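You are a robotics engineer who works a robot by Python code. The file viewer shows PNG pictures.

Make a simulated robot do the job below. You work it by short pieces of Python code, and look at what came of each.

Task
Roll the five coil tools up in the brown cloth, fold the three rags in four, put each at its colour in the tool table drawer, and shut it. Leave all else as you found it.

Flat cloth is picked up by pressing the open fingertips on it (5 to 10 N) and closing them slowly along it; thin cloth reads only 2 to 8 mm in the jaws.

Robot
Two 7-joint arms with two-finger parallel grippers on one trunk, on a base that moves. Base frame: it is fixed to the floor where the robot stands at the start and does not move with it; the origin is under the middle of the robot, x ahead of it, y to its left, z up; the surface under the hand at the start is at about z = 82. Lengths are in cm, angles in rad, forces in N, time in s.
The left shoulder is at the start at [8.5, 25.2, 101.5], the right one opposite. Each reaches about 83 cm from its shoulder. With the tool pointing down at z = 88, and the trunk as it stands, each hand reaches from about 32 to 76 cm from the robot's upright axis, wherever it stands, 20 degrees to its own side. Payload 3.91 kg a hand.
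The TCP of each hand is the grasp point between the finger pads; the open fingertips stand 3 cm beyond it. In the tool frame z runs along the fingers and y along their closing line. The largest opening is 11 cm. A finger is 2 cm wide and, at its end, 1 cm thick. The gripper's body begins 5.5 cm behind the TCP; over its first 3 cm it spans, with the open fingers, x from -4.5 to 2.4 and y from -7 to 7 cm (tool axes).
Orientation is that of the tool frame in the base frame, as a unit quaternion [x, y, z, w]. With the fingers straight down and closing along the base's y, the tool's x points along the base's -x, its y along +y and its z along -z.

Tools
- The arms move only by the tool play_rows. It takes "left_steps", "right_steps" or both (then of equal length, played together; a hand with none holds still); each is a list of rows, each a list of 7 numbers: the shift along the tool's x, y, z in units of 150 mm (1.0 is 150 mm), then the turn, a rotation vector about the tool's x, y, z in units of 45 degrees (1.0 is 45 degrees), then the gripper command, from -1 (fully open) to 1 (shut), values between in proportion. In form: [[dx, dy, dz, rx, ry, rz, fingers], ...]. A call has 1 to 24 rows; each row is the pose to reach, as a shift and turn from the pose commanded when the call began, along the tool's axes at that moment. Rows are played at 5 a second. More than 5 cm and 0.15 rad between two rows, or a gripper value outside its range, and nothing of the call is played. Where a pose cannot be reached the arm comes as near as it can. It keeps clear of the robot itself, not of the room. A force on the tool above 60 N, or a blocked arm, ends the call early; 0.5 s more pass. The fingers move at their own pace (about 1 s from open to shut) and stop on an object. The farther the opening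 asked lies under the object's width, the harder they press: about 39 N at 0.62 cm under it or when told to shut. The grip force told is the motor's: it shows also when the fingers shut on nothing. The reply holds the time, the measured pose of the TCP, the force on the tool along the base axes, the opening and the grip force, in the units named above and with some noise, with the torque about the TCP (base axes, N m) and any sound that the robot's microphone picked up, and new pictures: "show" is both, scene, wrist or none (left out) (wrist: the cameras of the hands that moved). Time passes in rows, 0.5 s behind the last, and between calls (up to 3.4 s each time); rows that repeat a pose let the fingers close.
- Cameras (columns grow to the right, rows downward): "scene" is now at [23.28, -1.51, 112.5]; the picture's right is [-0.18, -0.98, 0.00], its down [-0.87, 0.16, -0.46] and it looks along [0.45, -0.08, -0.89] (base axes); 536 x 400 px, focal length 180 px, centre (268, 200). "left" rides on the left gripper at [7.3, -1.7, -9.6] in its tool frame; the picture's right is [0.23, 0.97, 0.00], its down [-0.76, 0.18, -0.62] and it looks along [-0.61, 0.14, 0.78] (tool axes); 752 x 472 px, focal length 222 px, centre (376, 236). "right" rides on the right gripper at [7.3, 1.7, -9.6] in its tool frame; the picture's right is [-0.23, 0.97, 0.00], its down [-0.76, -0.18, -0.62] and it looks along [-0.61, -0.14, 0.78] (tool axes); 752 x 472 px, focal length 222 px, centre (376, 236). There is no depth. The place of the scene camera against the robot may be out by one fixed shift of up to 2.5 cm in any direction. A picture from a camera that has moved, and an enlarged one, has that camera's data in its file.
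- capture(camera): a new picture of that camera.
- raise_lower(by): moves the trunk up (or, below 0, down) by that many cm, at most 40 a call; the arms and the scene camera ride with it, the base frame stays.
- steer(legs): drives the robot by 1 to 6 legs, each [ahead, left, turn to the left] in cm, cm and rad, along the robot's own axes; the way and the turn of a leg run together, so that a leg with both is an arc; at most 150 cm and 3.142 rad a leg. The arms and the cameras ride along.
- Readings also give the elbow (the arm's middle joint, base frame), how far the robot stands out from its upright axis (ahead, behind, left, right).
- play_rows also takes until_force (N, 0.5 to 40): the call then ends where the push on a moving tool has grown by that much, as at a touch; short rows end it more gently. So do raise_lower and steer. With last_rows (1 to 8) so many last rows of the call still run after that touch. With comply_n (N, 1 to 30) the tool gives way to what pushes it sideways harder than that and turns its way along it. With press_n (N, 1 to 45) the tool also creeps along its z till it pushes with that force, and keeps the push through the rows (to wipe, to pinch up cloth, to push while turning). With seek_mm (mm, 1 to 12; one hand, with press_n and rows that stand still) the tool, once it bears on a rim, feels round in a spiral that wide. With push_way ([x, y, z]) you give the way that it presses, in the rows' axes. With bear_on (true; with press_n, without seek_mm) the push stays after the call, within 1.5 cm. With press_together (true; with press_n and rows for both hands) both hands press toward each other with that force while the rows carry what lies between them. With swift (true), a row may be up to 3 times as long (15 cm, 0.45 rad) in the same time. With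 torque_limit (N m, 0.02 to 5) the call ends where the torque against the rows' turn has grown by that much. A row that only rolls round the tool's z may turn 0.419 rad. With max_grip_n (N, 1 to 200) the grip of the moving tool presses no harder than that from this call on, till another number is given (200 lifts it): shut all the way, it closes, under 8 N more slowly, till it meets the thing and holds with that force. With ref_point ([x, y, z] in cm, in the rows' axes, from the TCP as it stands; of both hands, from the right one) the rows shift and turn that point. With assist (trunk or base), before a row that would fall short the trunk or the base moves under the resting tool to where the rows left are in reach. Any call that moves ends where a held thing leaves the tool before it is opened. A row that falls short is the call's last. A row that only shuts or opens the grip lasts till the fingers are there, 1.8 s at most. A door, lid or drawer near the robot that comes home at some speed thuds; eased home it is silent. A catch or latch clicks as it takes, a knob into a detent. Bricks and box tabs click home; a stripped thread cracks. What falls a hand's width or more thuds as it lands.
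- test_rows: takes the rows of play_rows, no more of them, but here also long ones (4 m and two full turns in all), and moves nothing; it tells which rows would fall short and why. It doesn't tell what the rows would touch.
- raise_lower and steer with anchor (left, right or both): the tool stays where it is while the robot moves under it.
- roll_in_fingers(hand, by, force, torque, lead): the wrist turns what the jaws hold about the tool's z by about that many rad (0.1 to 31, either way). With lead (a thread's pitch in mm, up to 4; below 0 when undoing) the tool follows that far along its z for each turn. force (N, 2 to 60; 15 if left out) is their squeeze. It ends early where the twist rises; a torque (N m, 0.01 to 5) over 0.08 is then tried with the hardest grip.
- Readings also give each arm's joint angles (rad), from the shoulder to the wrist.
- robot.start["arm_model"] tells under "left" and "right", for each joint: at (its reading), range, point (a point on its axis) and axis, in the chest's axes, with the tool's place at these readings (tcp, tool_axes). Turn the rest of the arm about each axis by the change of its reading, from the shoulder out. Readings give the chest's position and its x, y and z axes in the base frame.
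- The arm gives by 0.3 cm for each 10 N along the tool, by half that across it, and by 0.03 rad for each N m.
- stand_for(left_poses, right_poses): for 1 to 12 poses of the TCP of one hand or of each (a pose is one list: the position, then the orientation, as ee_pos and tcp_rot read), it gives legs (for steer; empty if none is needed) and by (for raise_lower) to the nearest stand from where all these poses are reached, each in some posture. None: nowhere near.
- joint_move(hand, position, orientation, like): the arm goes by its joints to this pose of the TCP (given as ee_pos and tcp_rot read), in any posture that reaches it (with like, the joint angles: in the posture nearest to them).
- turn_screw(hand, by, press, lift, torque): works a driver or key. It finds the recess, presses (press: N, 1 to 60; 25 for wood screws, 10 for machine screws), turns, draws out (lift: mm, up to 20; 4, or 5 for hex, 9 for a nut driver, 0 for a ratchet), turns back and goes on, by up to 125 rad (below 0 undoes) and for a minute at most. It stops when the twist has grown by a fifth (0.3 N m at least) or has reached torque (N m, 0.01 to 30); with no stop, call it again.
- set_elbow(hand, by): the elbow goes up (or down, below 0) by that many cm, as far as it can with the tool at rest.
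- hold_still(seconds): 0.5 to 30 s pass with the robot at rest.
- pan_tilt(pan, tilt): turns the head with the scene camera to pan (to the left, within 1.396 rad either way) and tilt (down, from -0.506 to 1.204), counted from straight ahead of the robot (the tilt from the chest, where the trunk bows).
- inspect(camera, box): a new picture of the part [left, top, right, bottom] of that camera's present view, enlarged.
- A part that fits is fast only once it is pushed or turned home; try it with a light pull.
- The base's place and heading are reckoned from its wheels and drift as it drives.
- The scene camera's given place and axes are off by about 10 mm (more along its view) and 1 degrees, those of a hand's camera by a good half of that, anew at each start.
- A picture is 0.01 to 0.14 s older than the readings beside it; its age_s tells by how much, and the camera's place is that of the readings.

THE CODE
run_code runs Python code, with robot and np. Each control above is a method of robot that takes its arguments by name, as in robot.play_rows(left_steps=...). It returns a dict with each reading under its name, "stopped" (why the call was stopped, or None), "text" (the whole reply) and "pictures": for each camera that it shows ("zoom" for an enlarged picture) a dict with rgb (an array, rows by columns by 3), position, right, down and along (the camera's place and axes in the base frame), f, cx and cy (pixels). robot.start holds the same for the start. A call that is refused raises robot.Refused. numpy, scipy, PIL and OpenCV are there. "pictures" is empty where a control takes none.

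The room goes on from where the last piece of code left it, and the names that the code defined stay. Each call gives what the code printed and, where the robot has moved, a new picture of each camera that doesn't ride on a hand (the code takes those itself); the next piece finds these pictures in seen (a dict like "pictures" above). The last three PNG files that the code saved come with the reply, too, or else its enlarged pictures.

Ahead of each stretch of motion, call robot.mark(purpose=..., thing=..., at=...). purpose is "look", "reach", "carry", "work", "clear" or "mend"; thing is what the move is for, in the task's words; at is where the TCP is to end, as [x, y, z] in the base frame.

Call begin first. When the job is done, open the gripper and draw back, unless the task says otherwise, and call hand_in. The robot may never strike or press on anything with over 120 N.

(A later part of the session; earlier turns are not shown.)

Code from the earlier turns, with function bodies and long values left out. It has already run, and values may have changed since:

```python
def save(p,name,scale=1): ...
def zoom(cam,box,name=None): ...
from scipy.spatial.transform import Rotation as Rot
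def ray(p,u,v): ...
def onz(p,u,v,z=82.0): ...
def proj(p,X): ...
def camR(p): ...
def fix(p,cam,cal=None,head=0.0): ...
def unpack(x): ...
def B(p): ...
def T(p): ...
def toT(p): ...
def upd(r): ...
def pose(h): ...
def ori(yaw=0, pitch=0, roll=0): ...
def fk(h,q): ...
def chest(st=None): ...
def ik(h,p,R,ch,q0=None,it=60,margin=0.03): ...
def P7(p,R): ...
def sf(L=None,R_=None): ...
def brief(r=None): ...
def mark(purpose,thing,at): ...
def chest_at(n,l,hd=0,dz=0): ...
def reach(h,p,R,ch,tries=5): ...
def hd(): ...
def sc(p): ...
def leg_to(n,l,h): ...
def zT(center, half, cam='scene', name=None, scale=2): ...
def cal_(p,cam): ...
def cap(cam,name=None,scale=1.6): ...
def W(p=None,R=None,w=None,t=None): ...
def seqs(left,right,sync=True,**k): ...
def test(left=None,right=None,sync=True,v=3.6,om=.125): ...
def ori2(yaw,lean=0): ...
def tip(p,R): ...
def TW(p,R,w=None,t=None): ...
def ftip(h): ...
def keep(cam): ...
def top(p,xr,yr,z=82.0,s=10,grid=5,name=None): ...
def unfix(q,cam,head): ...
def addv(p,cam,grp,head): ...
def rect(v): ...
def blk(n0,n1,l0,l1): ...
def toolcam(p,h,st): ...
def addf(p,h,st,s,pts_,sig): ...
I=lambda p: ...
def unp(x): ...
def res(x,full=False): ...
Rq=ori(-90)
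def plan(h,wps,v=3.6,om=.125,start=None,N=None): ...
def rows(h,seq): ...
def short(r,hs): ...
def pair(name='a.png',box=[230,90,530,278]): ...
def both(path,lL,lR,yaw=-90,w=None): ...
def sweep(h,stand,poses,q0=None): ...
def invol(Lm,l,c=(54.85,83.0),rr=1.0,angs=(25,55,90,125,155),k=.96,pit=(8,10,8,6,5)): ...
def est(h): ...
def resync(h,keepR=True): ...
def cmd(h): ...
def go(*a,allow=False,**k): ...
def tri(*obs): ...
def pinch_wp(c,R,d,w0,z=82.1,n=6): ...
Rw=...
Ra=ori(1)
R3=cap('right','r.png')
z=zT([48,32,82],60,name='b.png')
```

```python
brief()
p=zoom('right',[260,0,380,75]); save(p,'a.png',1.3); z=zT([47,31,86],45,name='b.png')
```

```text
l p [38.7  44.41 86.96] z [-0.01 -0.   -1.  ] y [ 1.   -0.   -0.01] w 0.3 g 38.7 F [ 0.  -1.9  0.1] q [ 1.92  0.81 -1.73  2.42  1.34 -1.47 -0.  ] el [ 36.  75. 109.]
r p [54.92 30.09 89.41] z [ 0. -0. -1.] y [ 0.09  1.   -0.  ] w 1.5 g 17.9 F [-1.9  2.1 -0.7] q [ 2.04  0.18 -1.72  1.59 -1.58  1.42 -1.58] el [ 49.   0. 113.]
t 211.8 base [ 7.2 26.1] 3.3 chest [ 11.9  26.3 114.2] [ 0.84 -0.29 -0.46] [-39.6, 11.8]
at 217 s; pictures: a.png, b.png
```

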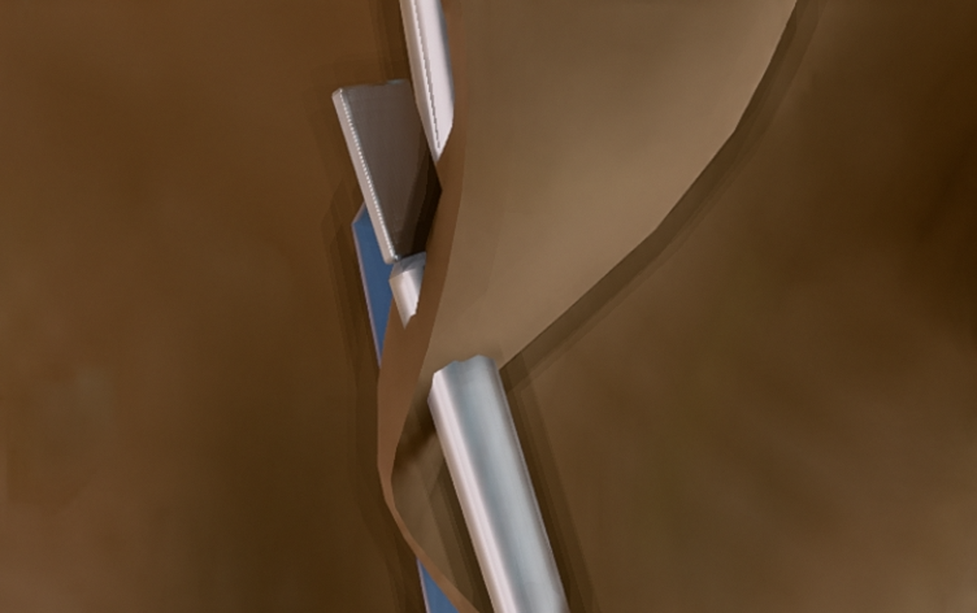

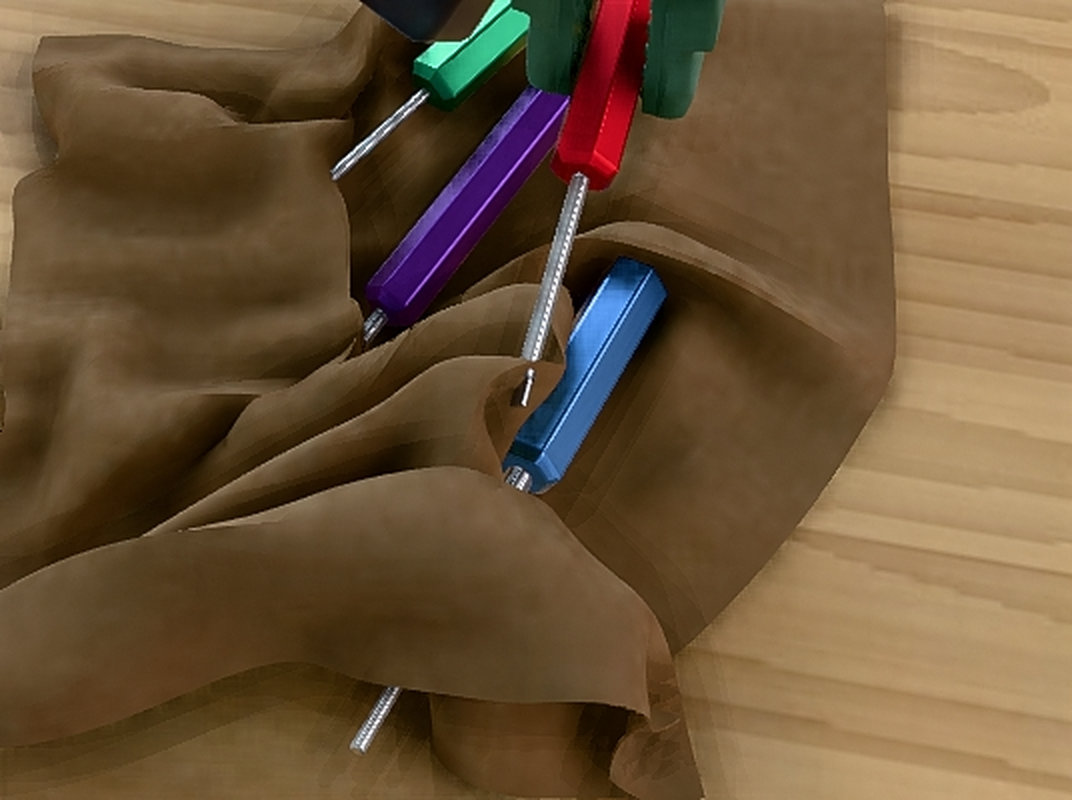

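```python
hook=np.array([47.3,30.75,86.4])
def about(h,yaw,d): return h+d*np.array([np.cos(np.radians(yaw)),np.sin(np.radians(yaw)),0])
Rw=[TW(about(hook,-25,7.6),ori(-25),0),TW(about(hook,-45,7.6),ori(-45),0),TW(about(hook,-66,7.9),ori(-66),0)]
r=go(right=Rw,allow=True)
r=go(right=[TW(about(hook,-66,11.5),ori(-66),0,t=5)],until_force=8)
p=zoom('right',[240,0,440,125]); save(p,'a.png',1.3); z=zT([47,31,86],55,name='b.png')
```

```text
r tip [50.56 23.63 86.06] z [ 0.    0.01 -1.  ] w 1.5 g 17.5 F [-2.2  2.  -0.2] q [ 2.05  0.4  -1.74  1.91 -1.62  1.41 -0.41] el [ 48.  -7. 113.]
  t 222.6 rows 9 {'right': array([ 0.04,  0.08, -0.34])}
r tip [52.14 20.13 86.05] z [ 0.01  0.   -1.  ] w 1.5 g 17.2 F [-0.6 -0.  -0.7] q [ 2.05  0.49 -1.74  1.92 -1.62  1.41 -0.49] el [ 47.  -9. 113.]
  t 224.7 rows 5 {'right': array([ 0.15, -0.13, -0.35])}
at 225 s; pictures: scene, a.png, b.png
```

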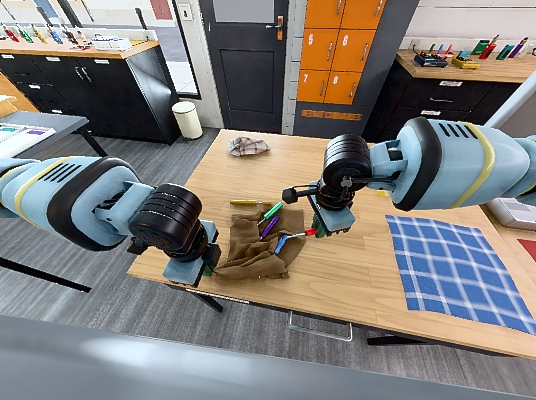

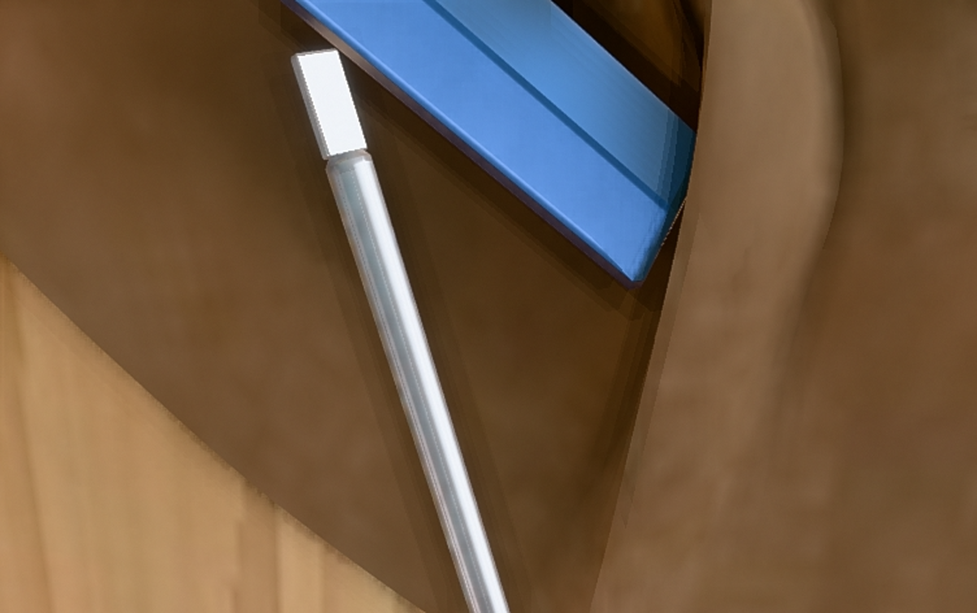

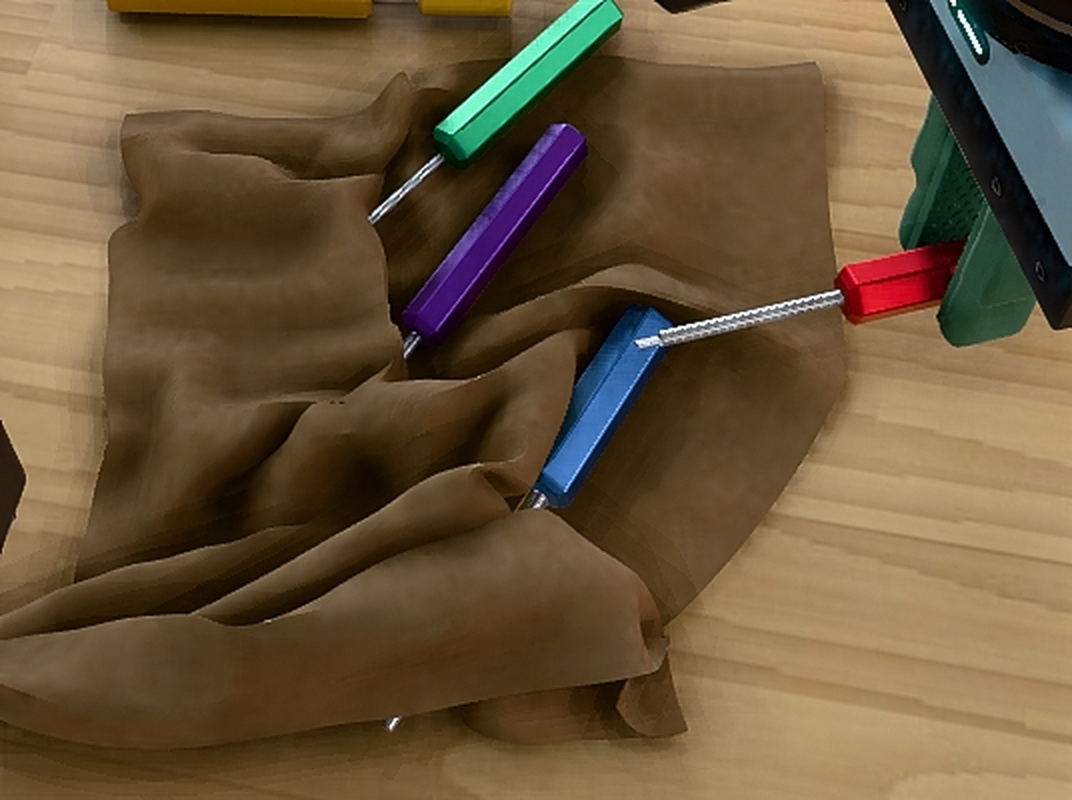

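```python
resync('right')
z=zT([50,35,82],75); top(z,(34,66),(18,50),z=82.9,s=32,grid=2,name='a.png')
mark('mend','red coil tool',tip([65,7.5,82.25],Rq))
r=go(right=[TW([63.5,9.5,85.5],ori(-87),0),TW([65,7.5,82.3],Rq,0,t=3),W(w=2.8,t=2)])
```

```text
r tip [64.89  7.53 82.5 ] z [ 0.01 -0.   -1.  ] w 2.79 g 0.0 F [-0.   0.9  0. ] q [ 1.99  0.65 -1.75  1.51 -1.61  1.35 -0.64] el [ 45. -15. 111.]
  t 227.0 rows 10 {'right': array([-0.13,  0.03,  0.2 ])}
at 227 s; pictures: scene, a.png
```

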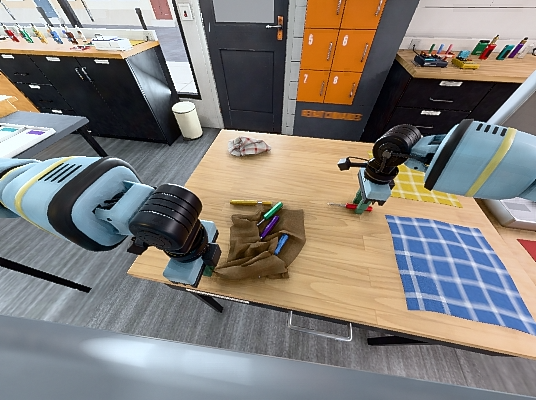

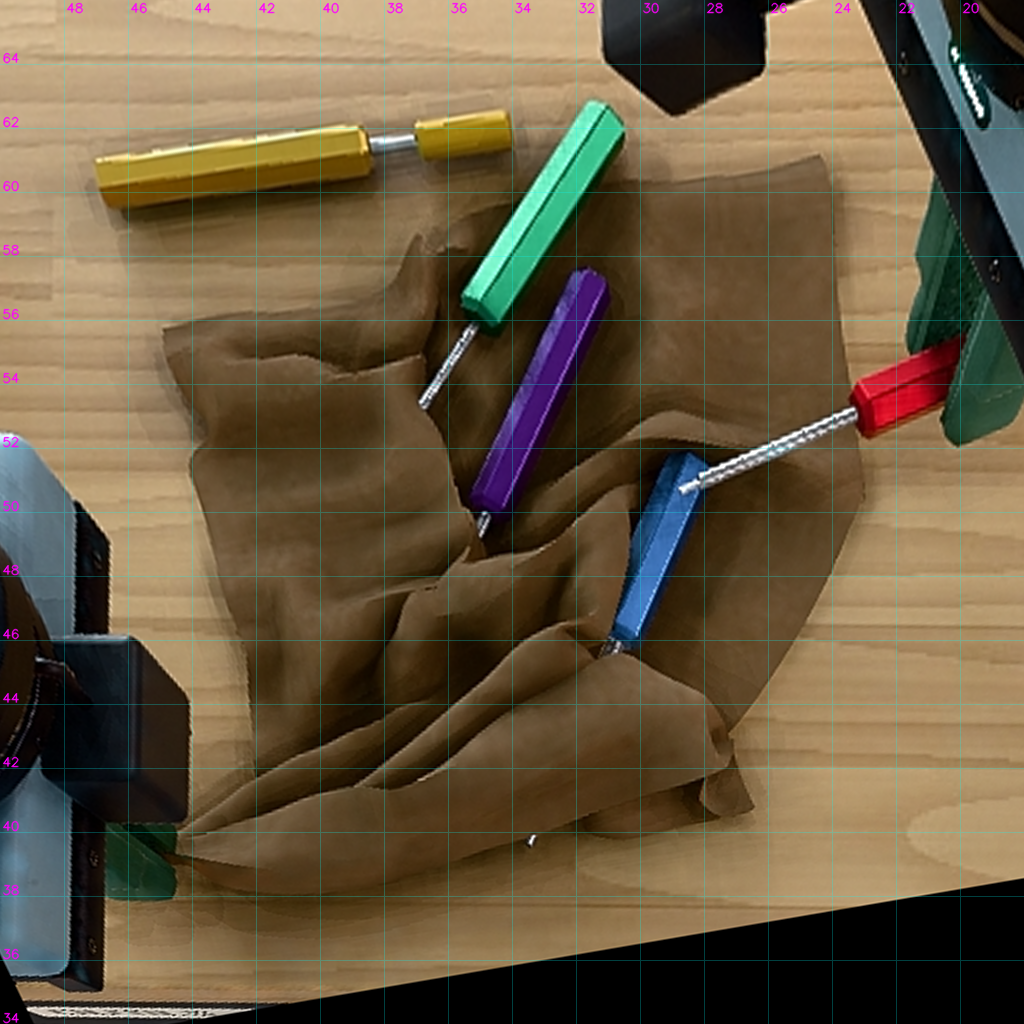

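```python
Ra=ori(-24)
mark('mend','purple coil tool',tip([53.8,32.8,82.4],Ra))
r=go(right=[TW([64.5,8.5,86.5],ori(-86),2.8,t=2),TW([54.3,31.5,87.5],ori(-28),2.6),TW([53.8,32.8,85],Ra,2.5,t=2)])
R3=cap('right','r.png'); top(R3,(42,64),(24,42),z=82.9,s=36,grid=1,name='a.png')
```

```text
r tip [53.78 32.94 85.13] z [ 0.  0. -1.] w 2.49 g 0.1 F [-0.4  0.5 -0.2] q [ 2.02  0.1  -1.72  1.54 -1.6   1.41 -1.22] el [ 49.   3. 112.]
  t 230.2 rows 13 {'right': array([-0.03,  0.14,  0.13])}
at 230 s; pictures: scene, r.png, a.png
```

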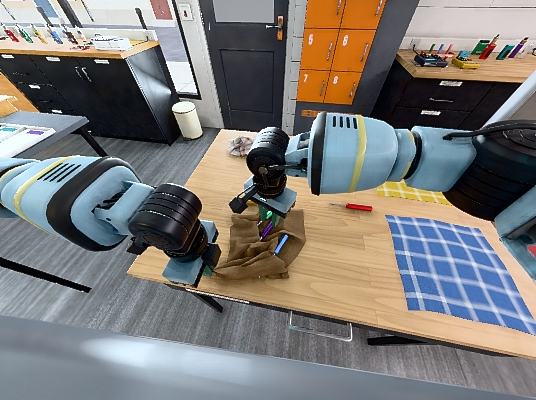

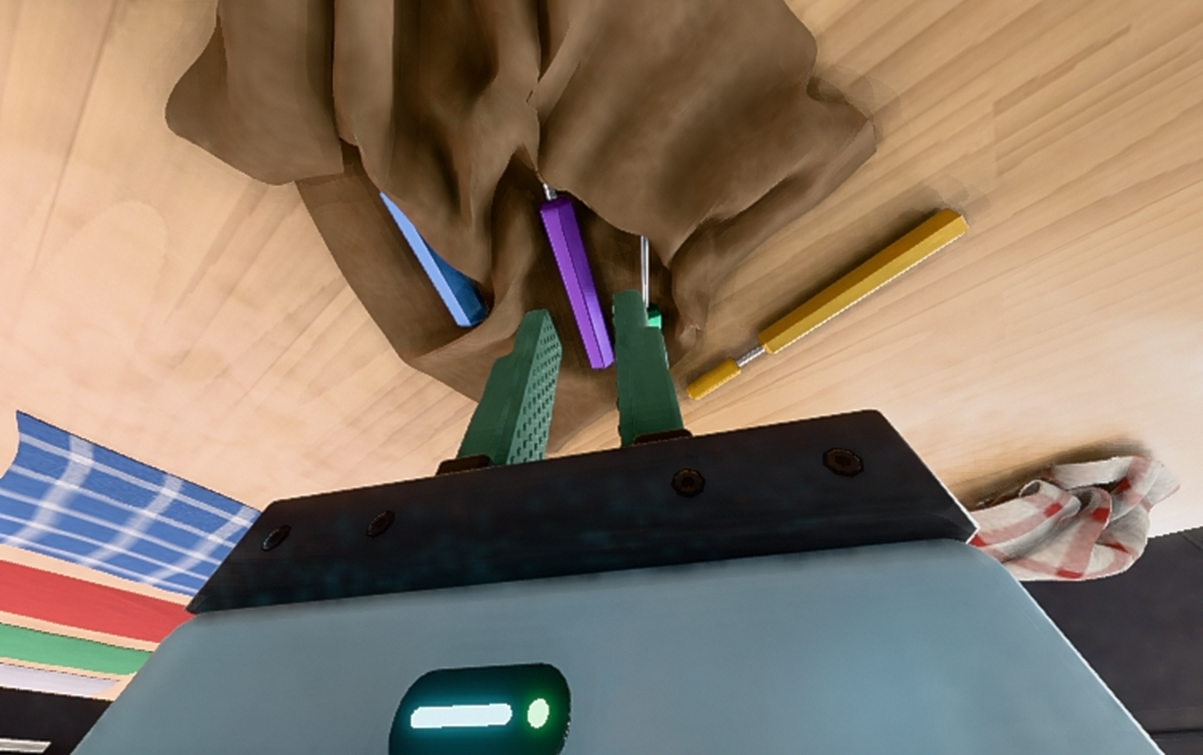

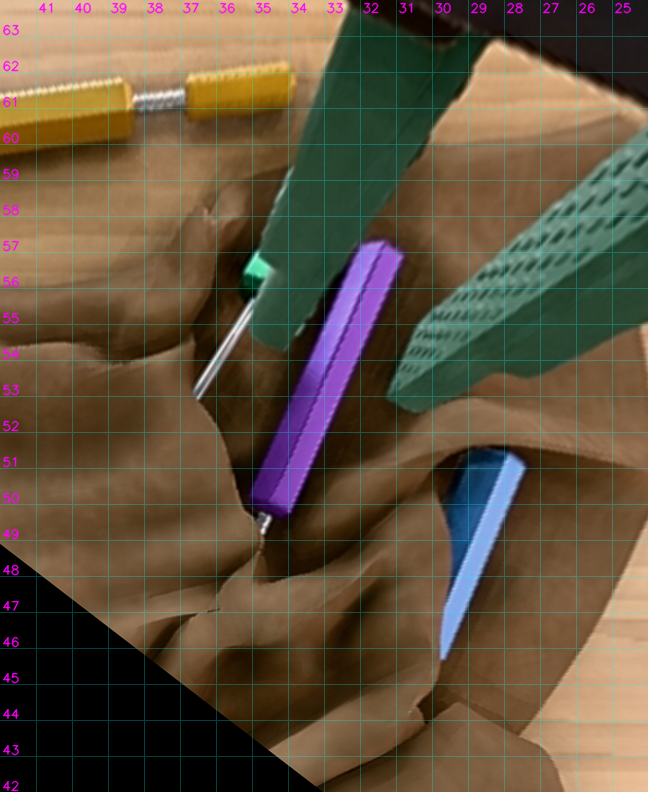

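```python
r=go(right=[TW([53.6,32.9,83.2],Ra,2.4,t=2),TW([53.6,32.9,82.35],Ra,2.2,t=1.5),W(w=0,t=3)],max_grip_n=25)
anchor=np.array([38.7,44.4,0])
def online(yaw,d,z): return np.r_[about(anchor,yaw,d)[:2],z]
r=go(right=[TW([54.3,31.5,85],ori(-38),0,t=2),TW(online(-43,31,87),ori(-43),0,t=7)],until_force=7)
R3=cap('right','r.png'); z=zT([52,33,84],60,name='b.png')
```

```text
r tip [53.69 32.83 82.39] z [ 0.  0. -1.] w 1.31 g 22.5 F [ 0.  -0.3  0. ] q [ 1.98  0.1  -1.75  1.53 -1.63  1.38 -1.22] el [ 48.   3. 110.]
  t 232.3 rows 7 {'right': array([ 0.08, -0.08,  0.04])}
STOPPED: stopped in row 8 (right hand): the force on the tool changed by as much as was asked; the commanded pose now lies on the row's line, as far along as the tool got
r tip [59.17 25.58 86.56] z [ 0.  0. -1.] w 1.31 g 23.5 F [-3.3  2.6 -1.1] q [ 2.05  0.28 -1.71  1.54 -1.56  1.43 -1.09] el [ 48.  -3. 113.]
  t 237.8 rows 9 {'right': array([-2.21,  2.31, -0.44])}
at 239 s; pictures: scene, r.png, b.png
```

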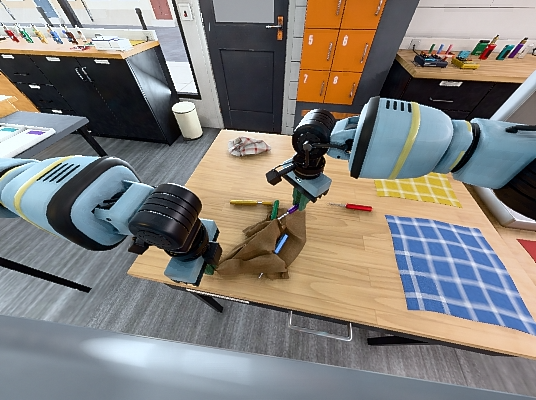

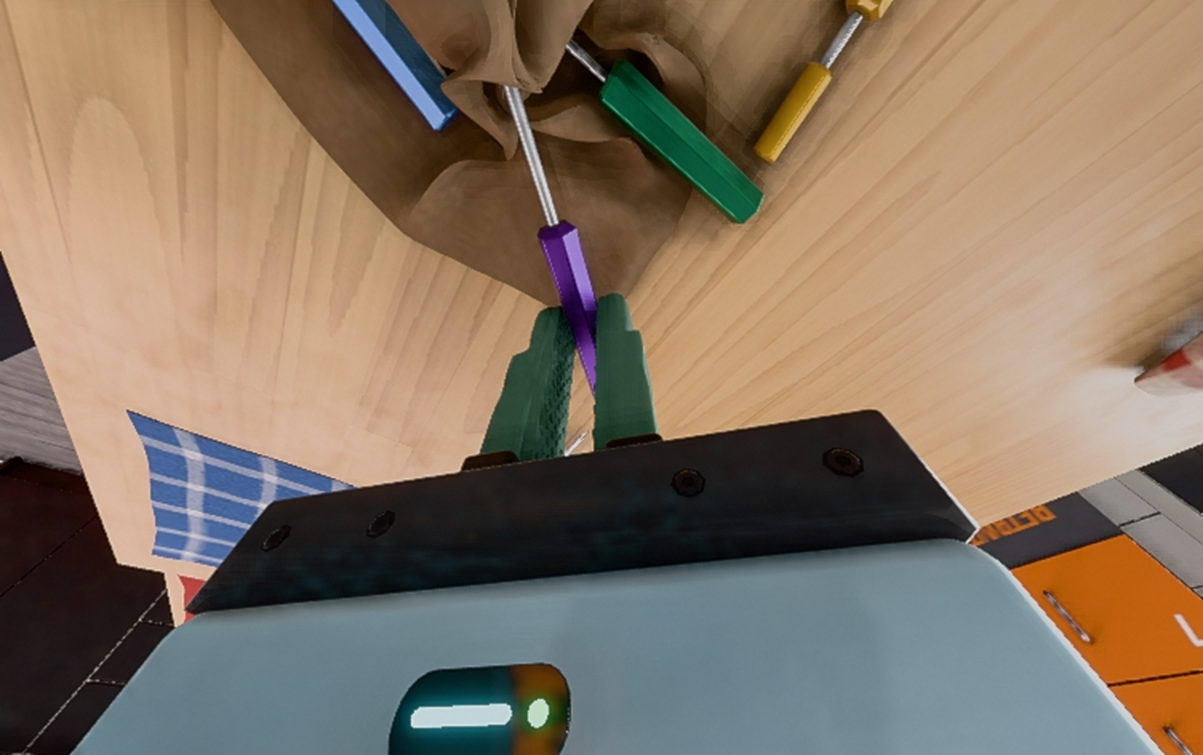

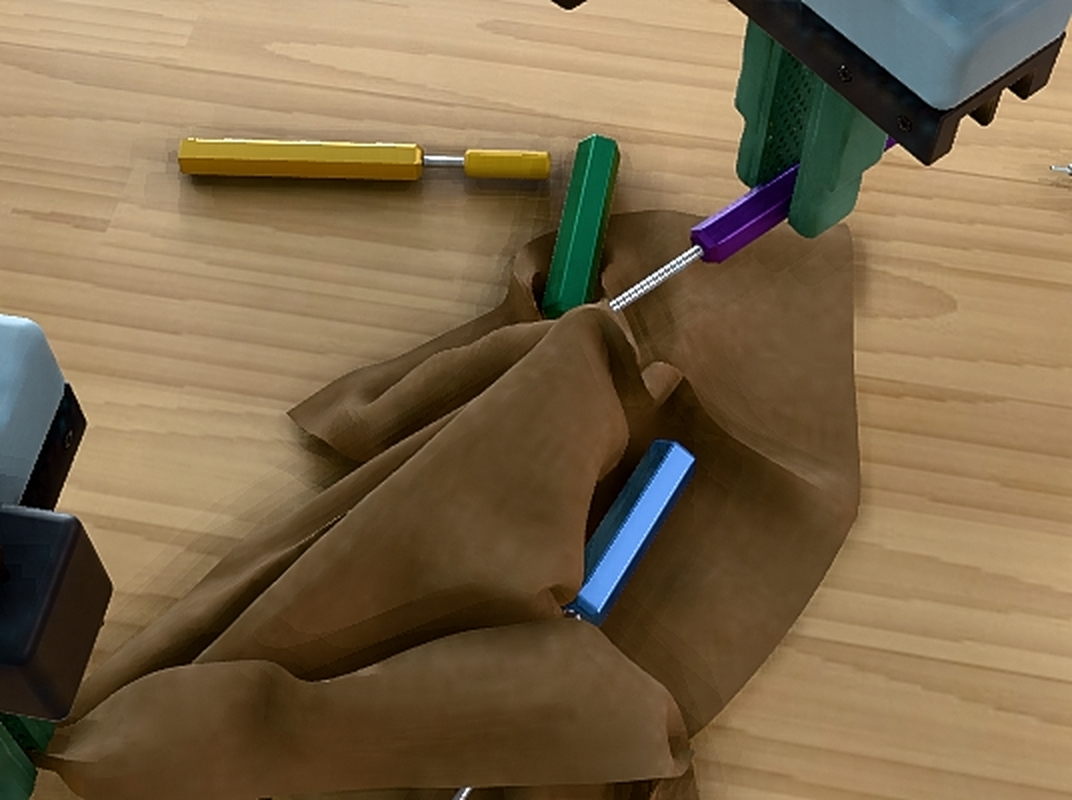

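```python
resync('right')
g=ftip('right'); hook=about(g,-43,-8.4); print(hook)
Rw=[TW(about(hook,-43,0.3)+about(np.zeros(3),-68,8.4),ori(-68),0),TW(about(hook,-43,0.8)+about(np.zeros(3),-22,8.4),ori(-22),0),TW(about(hook,-43,1.3)+about(np.zeros(3),-43,8.4),ori(-43),0)]
r=go(right=Rw,allow=True); short(r,['left'])
p=zoom('right',[240,0,440,125]); save(p,'a.png',1.3)
```

```text
[53.02 31.31 86.56]
r tip [60.1  24.76 86.61] z [-0. -0. -1.] w 1.31 g 22.8 F [-1.7  1.8  0.2] q [ 2.04  0.29 -1.71  1.5  -1.56  1.43 -1.12] el [ 48.  -4. 113.]
  t 246.0 rows 16 {'right': array([-0.01,  0.08,  0.05])}
l tip [38.98 44.43 84.07] z [ 0.   -0.01 -1.  ] w 0.29 g 39.4 F [ 2.8 -0.9  0.4] q [ 1.92  0.81 -1.73  2.42  1.33 -1.47  0.  ] el [ 36.  75. 110.]
at 246 s; pictures: scene, a.png
```

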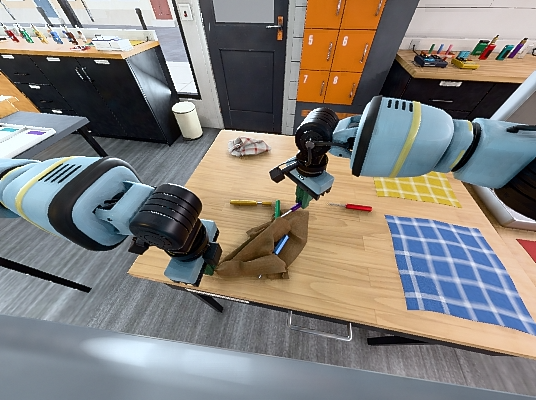

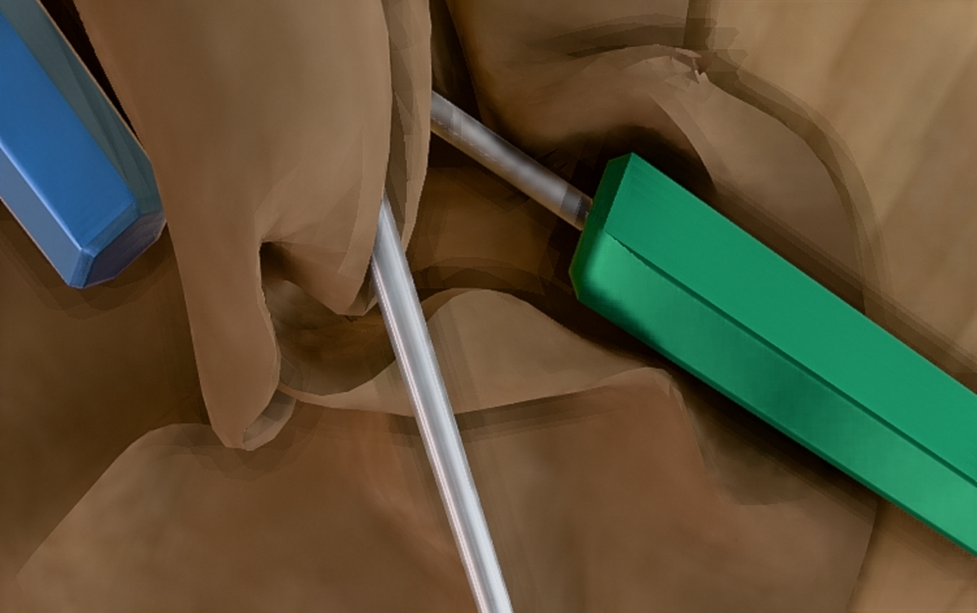

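```python
resync('right'); g=ftip('right')
r=go(right=[TW(about(g,-43,4.5),ori(-43),0,t=6)],until_force=9); short(r,['left'])
p=zoom('right',[240,0,440,125]); save(p,'a.png',1.3); z=zT([50,33,84],65,name='b.png')
```

```text
r tip [63.46 21.5  86.82] z [ 0. -0. -1.] w 1.31 g 22.8 F [-0.9 -0.   0.1] q [ 2.04  0.33 -1.71  1.42 -1.56  1.44 -1.25] el [ 48.  -5. 113.]
  t 248.3 rows 6 {'right': array([ 0.05, -0.19,  0.21])}
l tip [38.79 44.42 84.05] z [-0.   -0.01 -1.  ] w 0.29 g 38.8 F [ 0.8 -0.1 -0.7] q [ 1.92  0.81 -1.73  2.42  1.33 -1.47 -0.  ] el [ 36.  75. 110.]
at 248 s; pictures: scene, a.png, b.png
```

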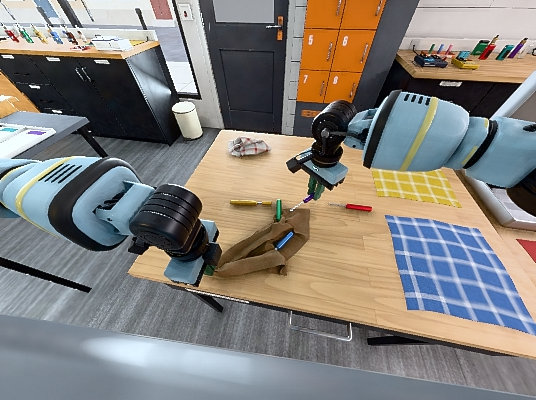

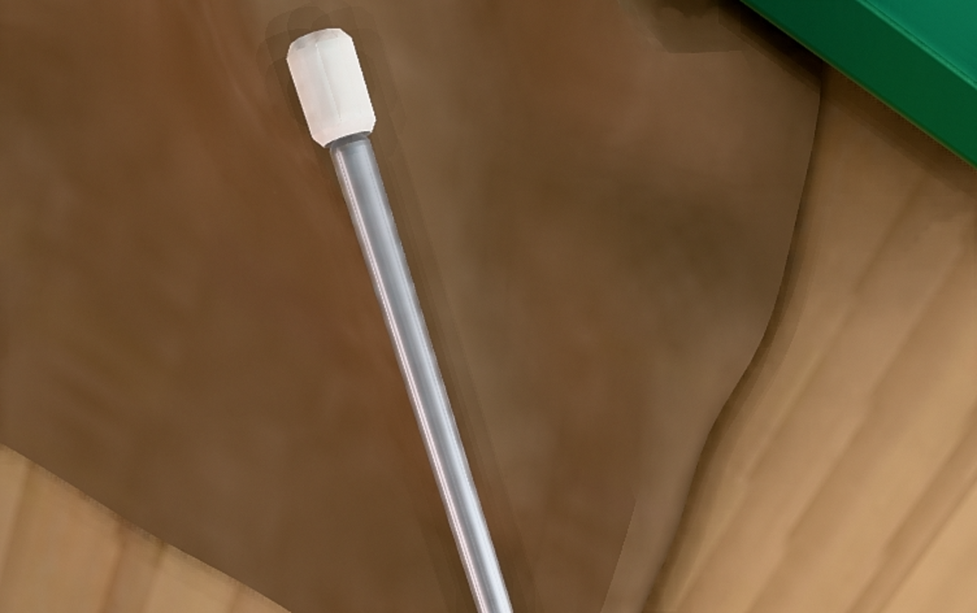

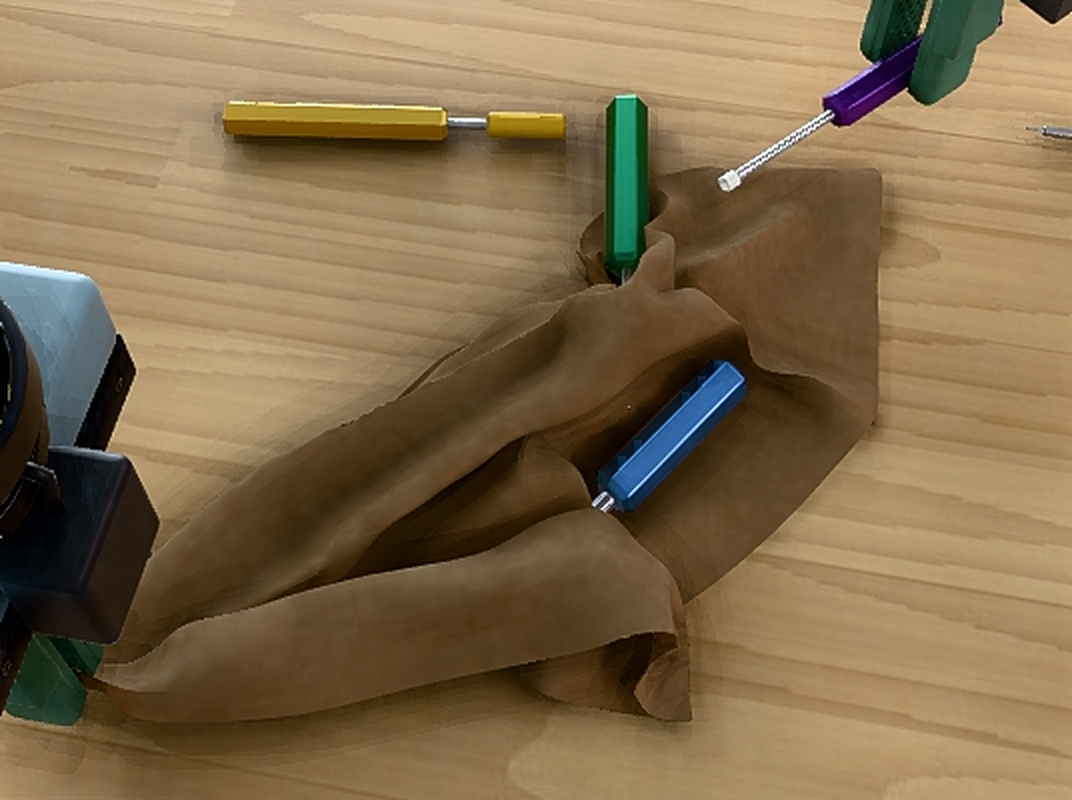

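```python
z=zT([52,33,82],70); top(z,(34,66),(18,50),z=82.9,s=32,grid=2,name='a.png')
mark('mend','purple coil tool',tip([60,7.5,82.25],Rq))
r=go(right=[TW([60.5,9.5,85.5],ori(-86),0),TW([60,7.5,82.15],Rq,0,t=3),W(w=2.6,t=2)])
```

```text
r tip [60.07  7.16 82.26] z [-0. -0. -1.] w 2.61 g 0.0 F [ 0.1  0.2 -0.1] q [ 2.    0.74 -1.77  1.73 -1.64  1.35 -0.52] el [ 43. -17. 112.]
  t 250.9 rows 12 {'right': array([ 0.07, -0.33,  0.11])}
at 251 s; pictures: scene, a.png
```

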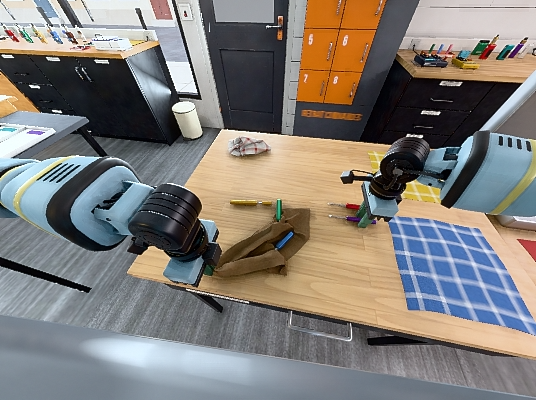

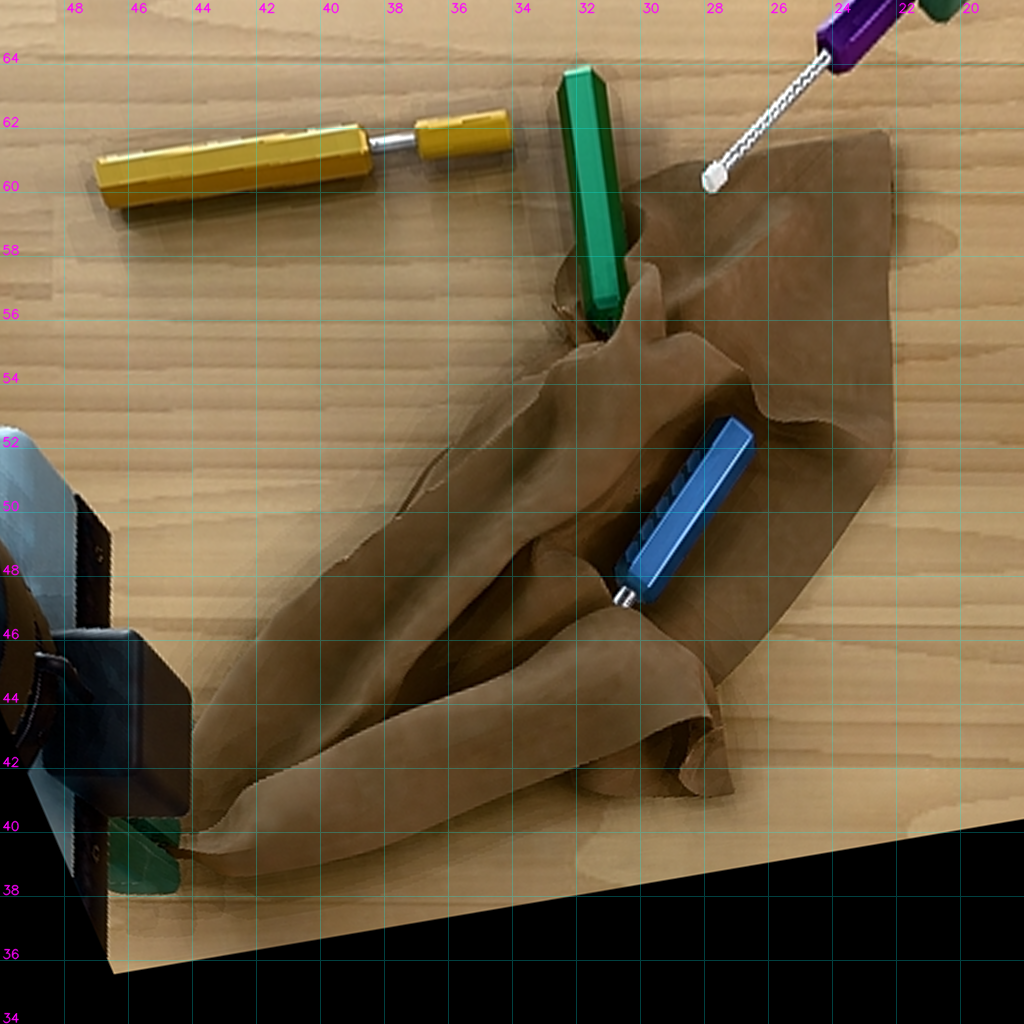

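```python
Ra=ori(-34)
mark('mend','blue coil tool',tip([50.1,28.1,82.5],Ra))
r=go(right=[TW([59.5,8.5,86.3],ori(-87),2.6,t=2),TW([50.6,27,87.5],ori(-38),2.6),TW([50.1,28.1,85],Ra,2.6,t=2)])
R3=cap('right'); top(R3,(40,60),(20,38),z=82.9,s=36,grid=1,name='a.png')
```

```text
r tip [50.19 28.06 85.08] z [ 0.01 -0.01 -1.  ] w 2.61 g 0.0 F [-0.4 -0.1  0.5] q [ 2.03  0.26 -1.74  1.81 -1.63  1.41 -0.93] el [ 49.  -2. 112.]
  t 253.7 rows 12 {'right': array([ 0.07, -0.02,  0.08])}
at 254 s; pictures: scene, a.png
```

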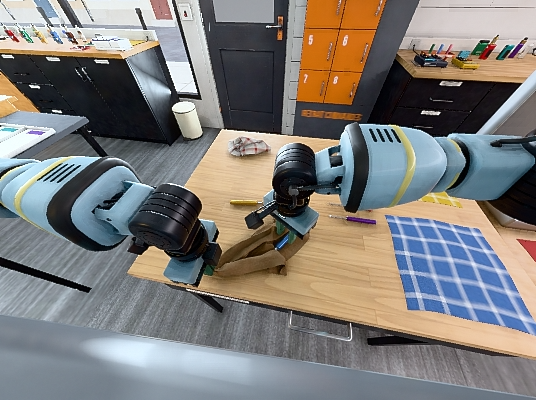

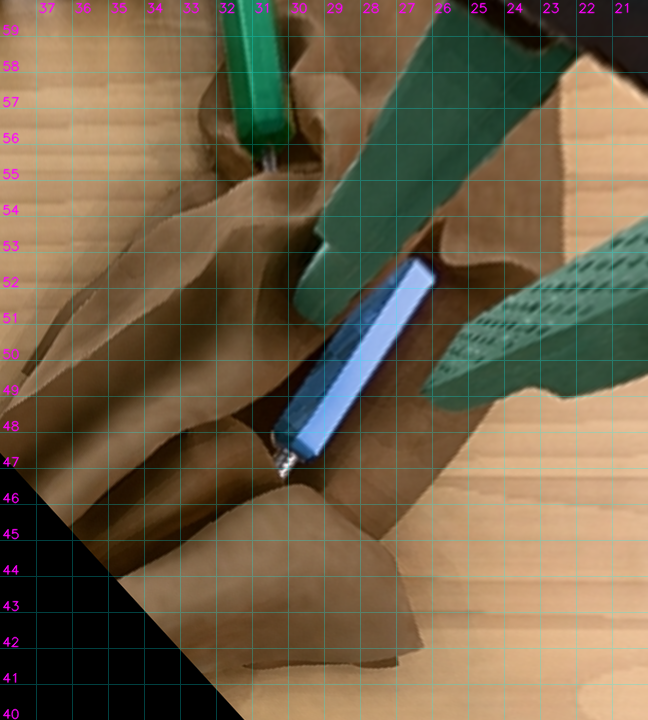

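```python
r=go(right=[TW([50.0,28.1,83.3],Ra,2.4,t=2),TW([50.0,28.2,82.45],Ra,2.2,t=1.5),W(w=0,t=3)],max_grip_n=25)
r=go(right=[TW([50.6,26.3,85.5],ori(-48),0,t=2.5),TW(online(-60,25,86),ori(-60),0,t=3),TW(online(-60,32,86),ori(-60),0,t=6)],until_force=9)
R3=cap('right','r.png'); z=zT([50,31,84],65,name='b.png')
```

```text
r tip [50.08 28.02 82.5 ] z [ 0.   -0.01 -1.  ] w 1.46 g 23.2 F [ 0.9  0.  -0.1] q [ 1.99  0.25 -1.77  1.79 -1.68  1.38 -0.93] el [ 48.  -2. 111.]
  t 255.7 rows 7 {'right': array([ 0.07, -0.16,  0.05])}
STOPPED: stopped in row 7 (right hand): the force on the tool changed by as much as was asked; the commanded pose now lies on the row's line, as far along as the tool got
r tip [51.22 22.63 86.1 ] z [-0.01  0.   -1.  ] w 1.46 g 22.7 F [-2.5  4.9 -1.6] q [ 2.04  0.43 -1.73  1.9  -1.62  1.42 -0.56] el [ 47.  -8. 113.]
  t 259.9 rows 12 {'right': array([-3.46,  5.93,  0.1 ])}
at 261 s; pictures: scene, r.png, b.png
```

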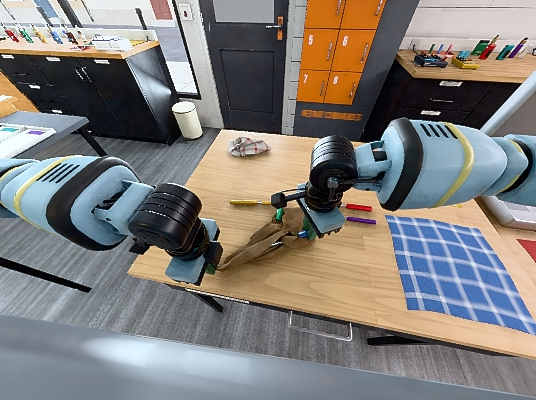

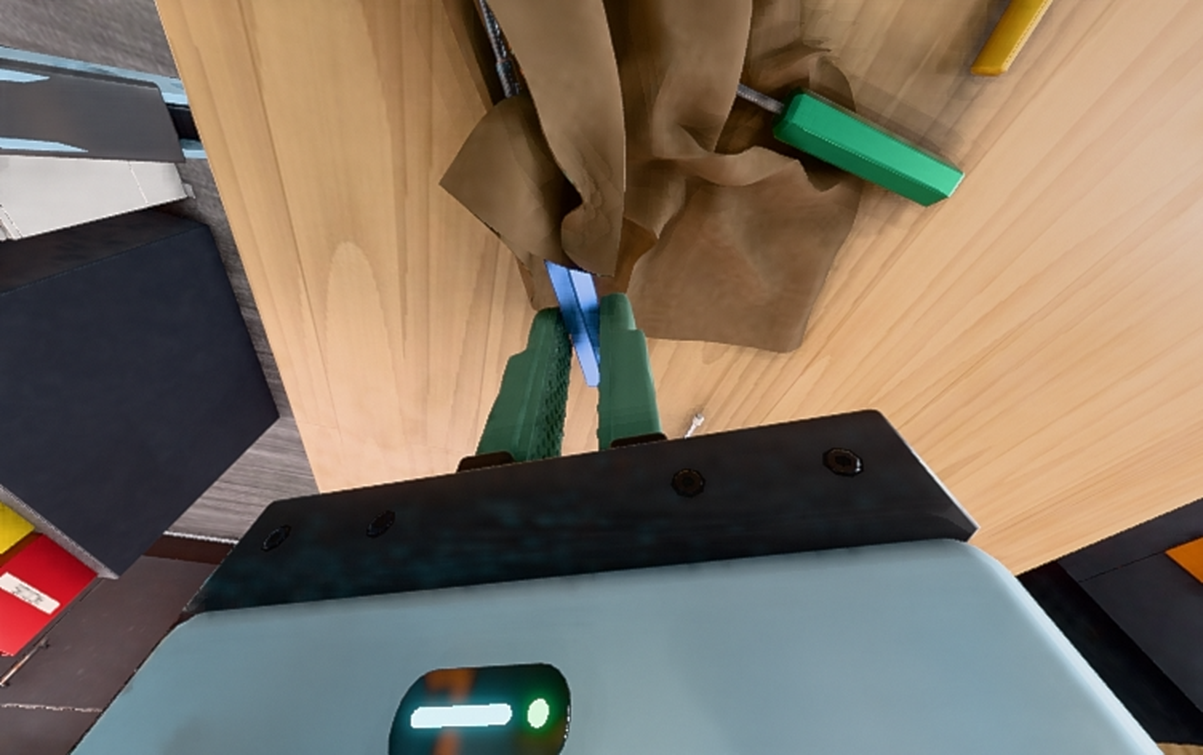

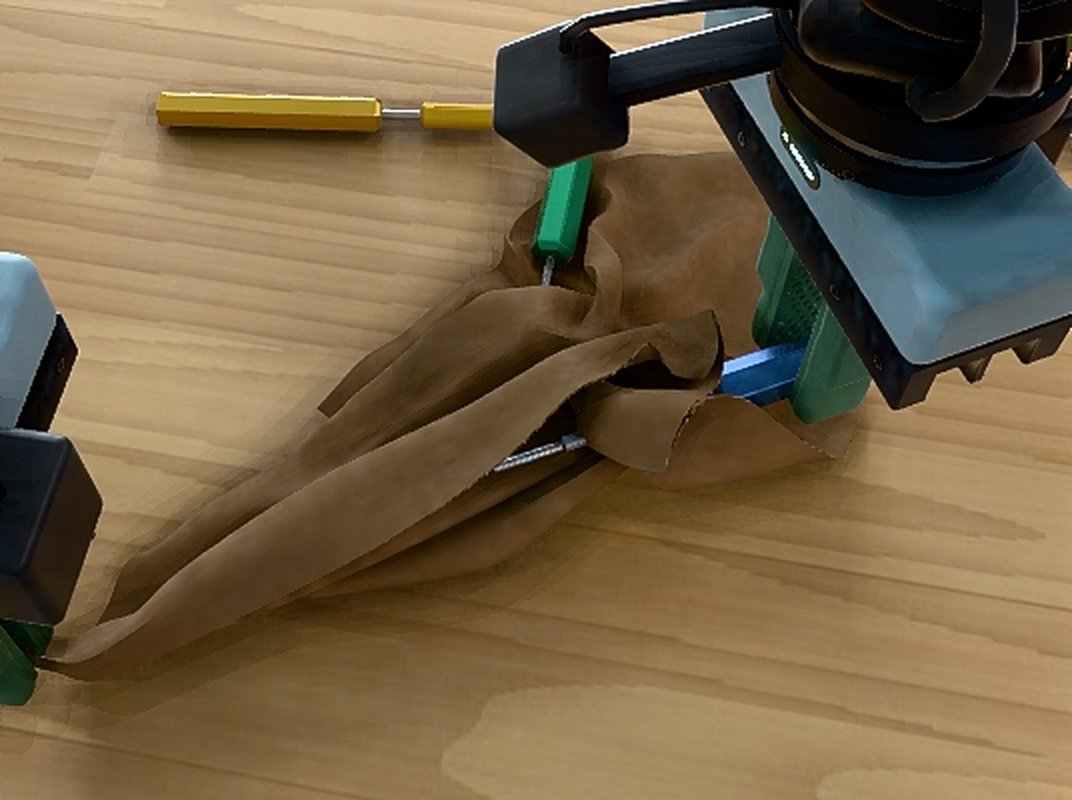

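```python
resync('right'); g=ftip('right')
def rollx(yaw,a): return ori(yaw)*Rot.from_rotvec([np.radians(a),0,0])
def held(c,R,off=.4): return TW(np.asarray(c)+off*R.apply([0,0,1]),R,0)
c=g+[0,0,.4]
Rw=[held(about(c,-60,.5),rollx(-60,22)),held(about(c,-60,1.3),rollx(-60,-22)),held(about(c,-60,2.0),rollx(-60,0))]
r=go(right=Rw,until_force=10); short(r,['left'])
R3=cap('right','r.png'); z=zT([48,32,85],55,name='b.png')
```

```text
r tip [51.9  21.07 85.91] z [ 0.    0.01 -1.  ] w 1.46 g 22.8 F [-5.9  9.2 -0.4] q [ 2.06  0.46 -1.74  1.91 -1.62  1.4  -0.59] el [ 47.  -9. 113.]
  t 264.2 rows 15 {'right': array([-0.33,  0.16, -0.19])}
l tip [39.33 43.91 84.25] z [ 0.02 -0.03 -1.  ] w 0.29 g 39.1 F [ 6.7 -9.9  1.3] q [ 1.92  0.81 -1.72  2.42  1.32 -1.45  0.01] el [ 36.  75. 110.]
at 264 s; pictures: scene, r.png, b.png
```

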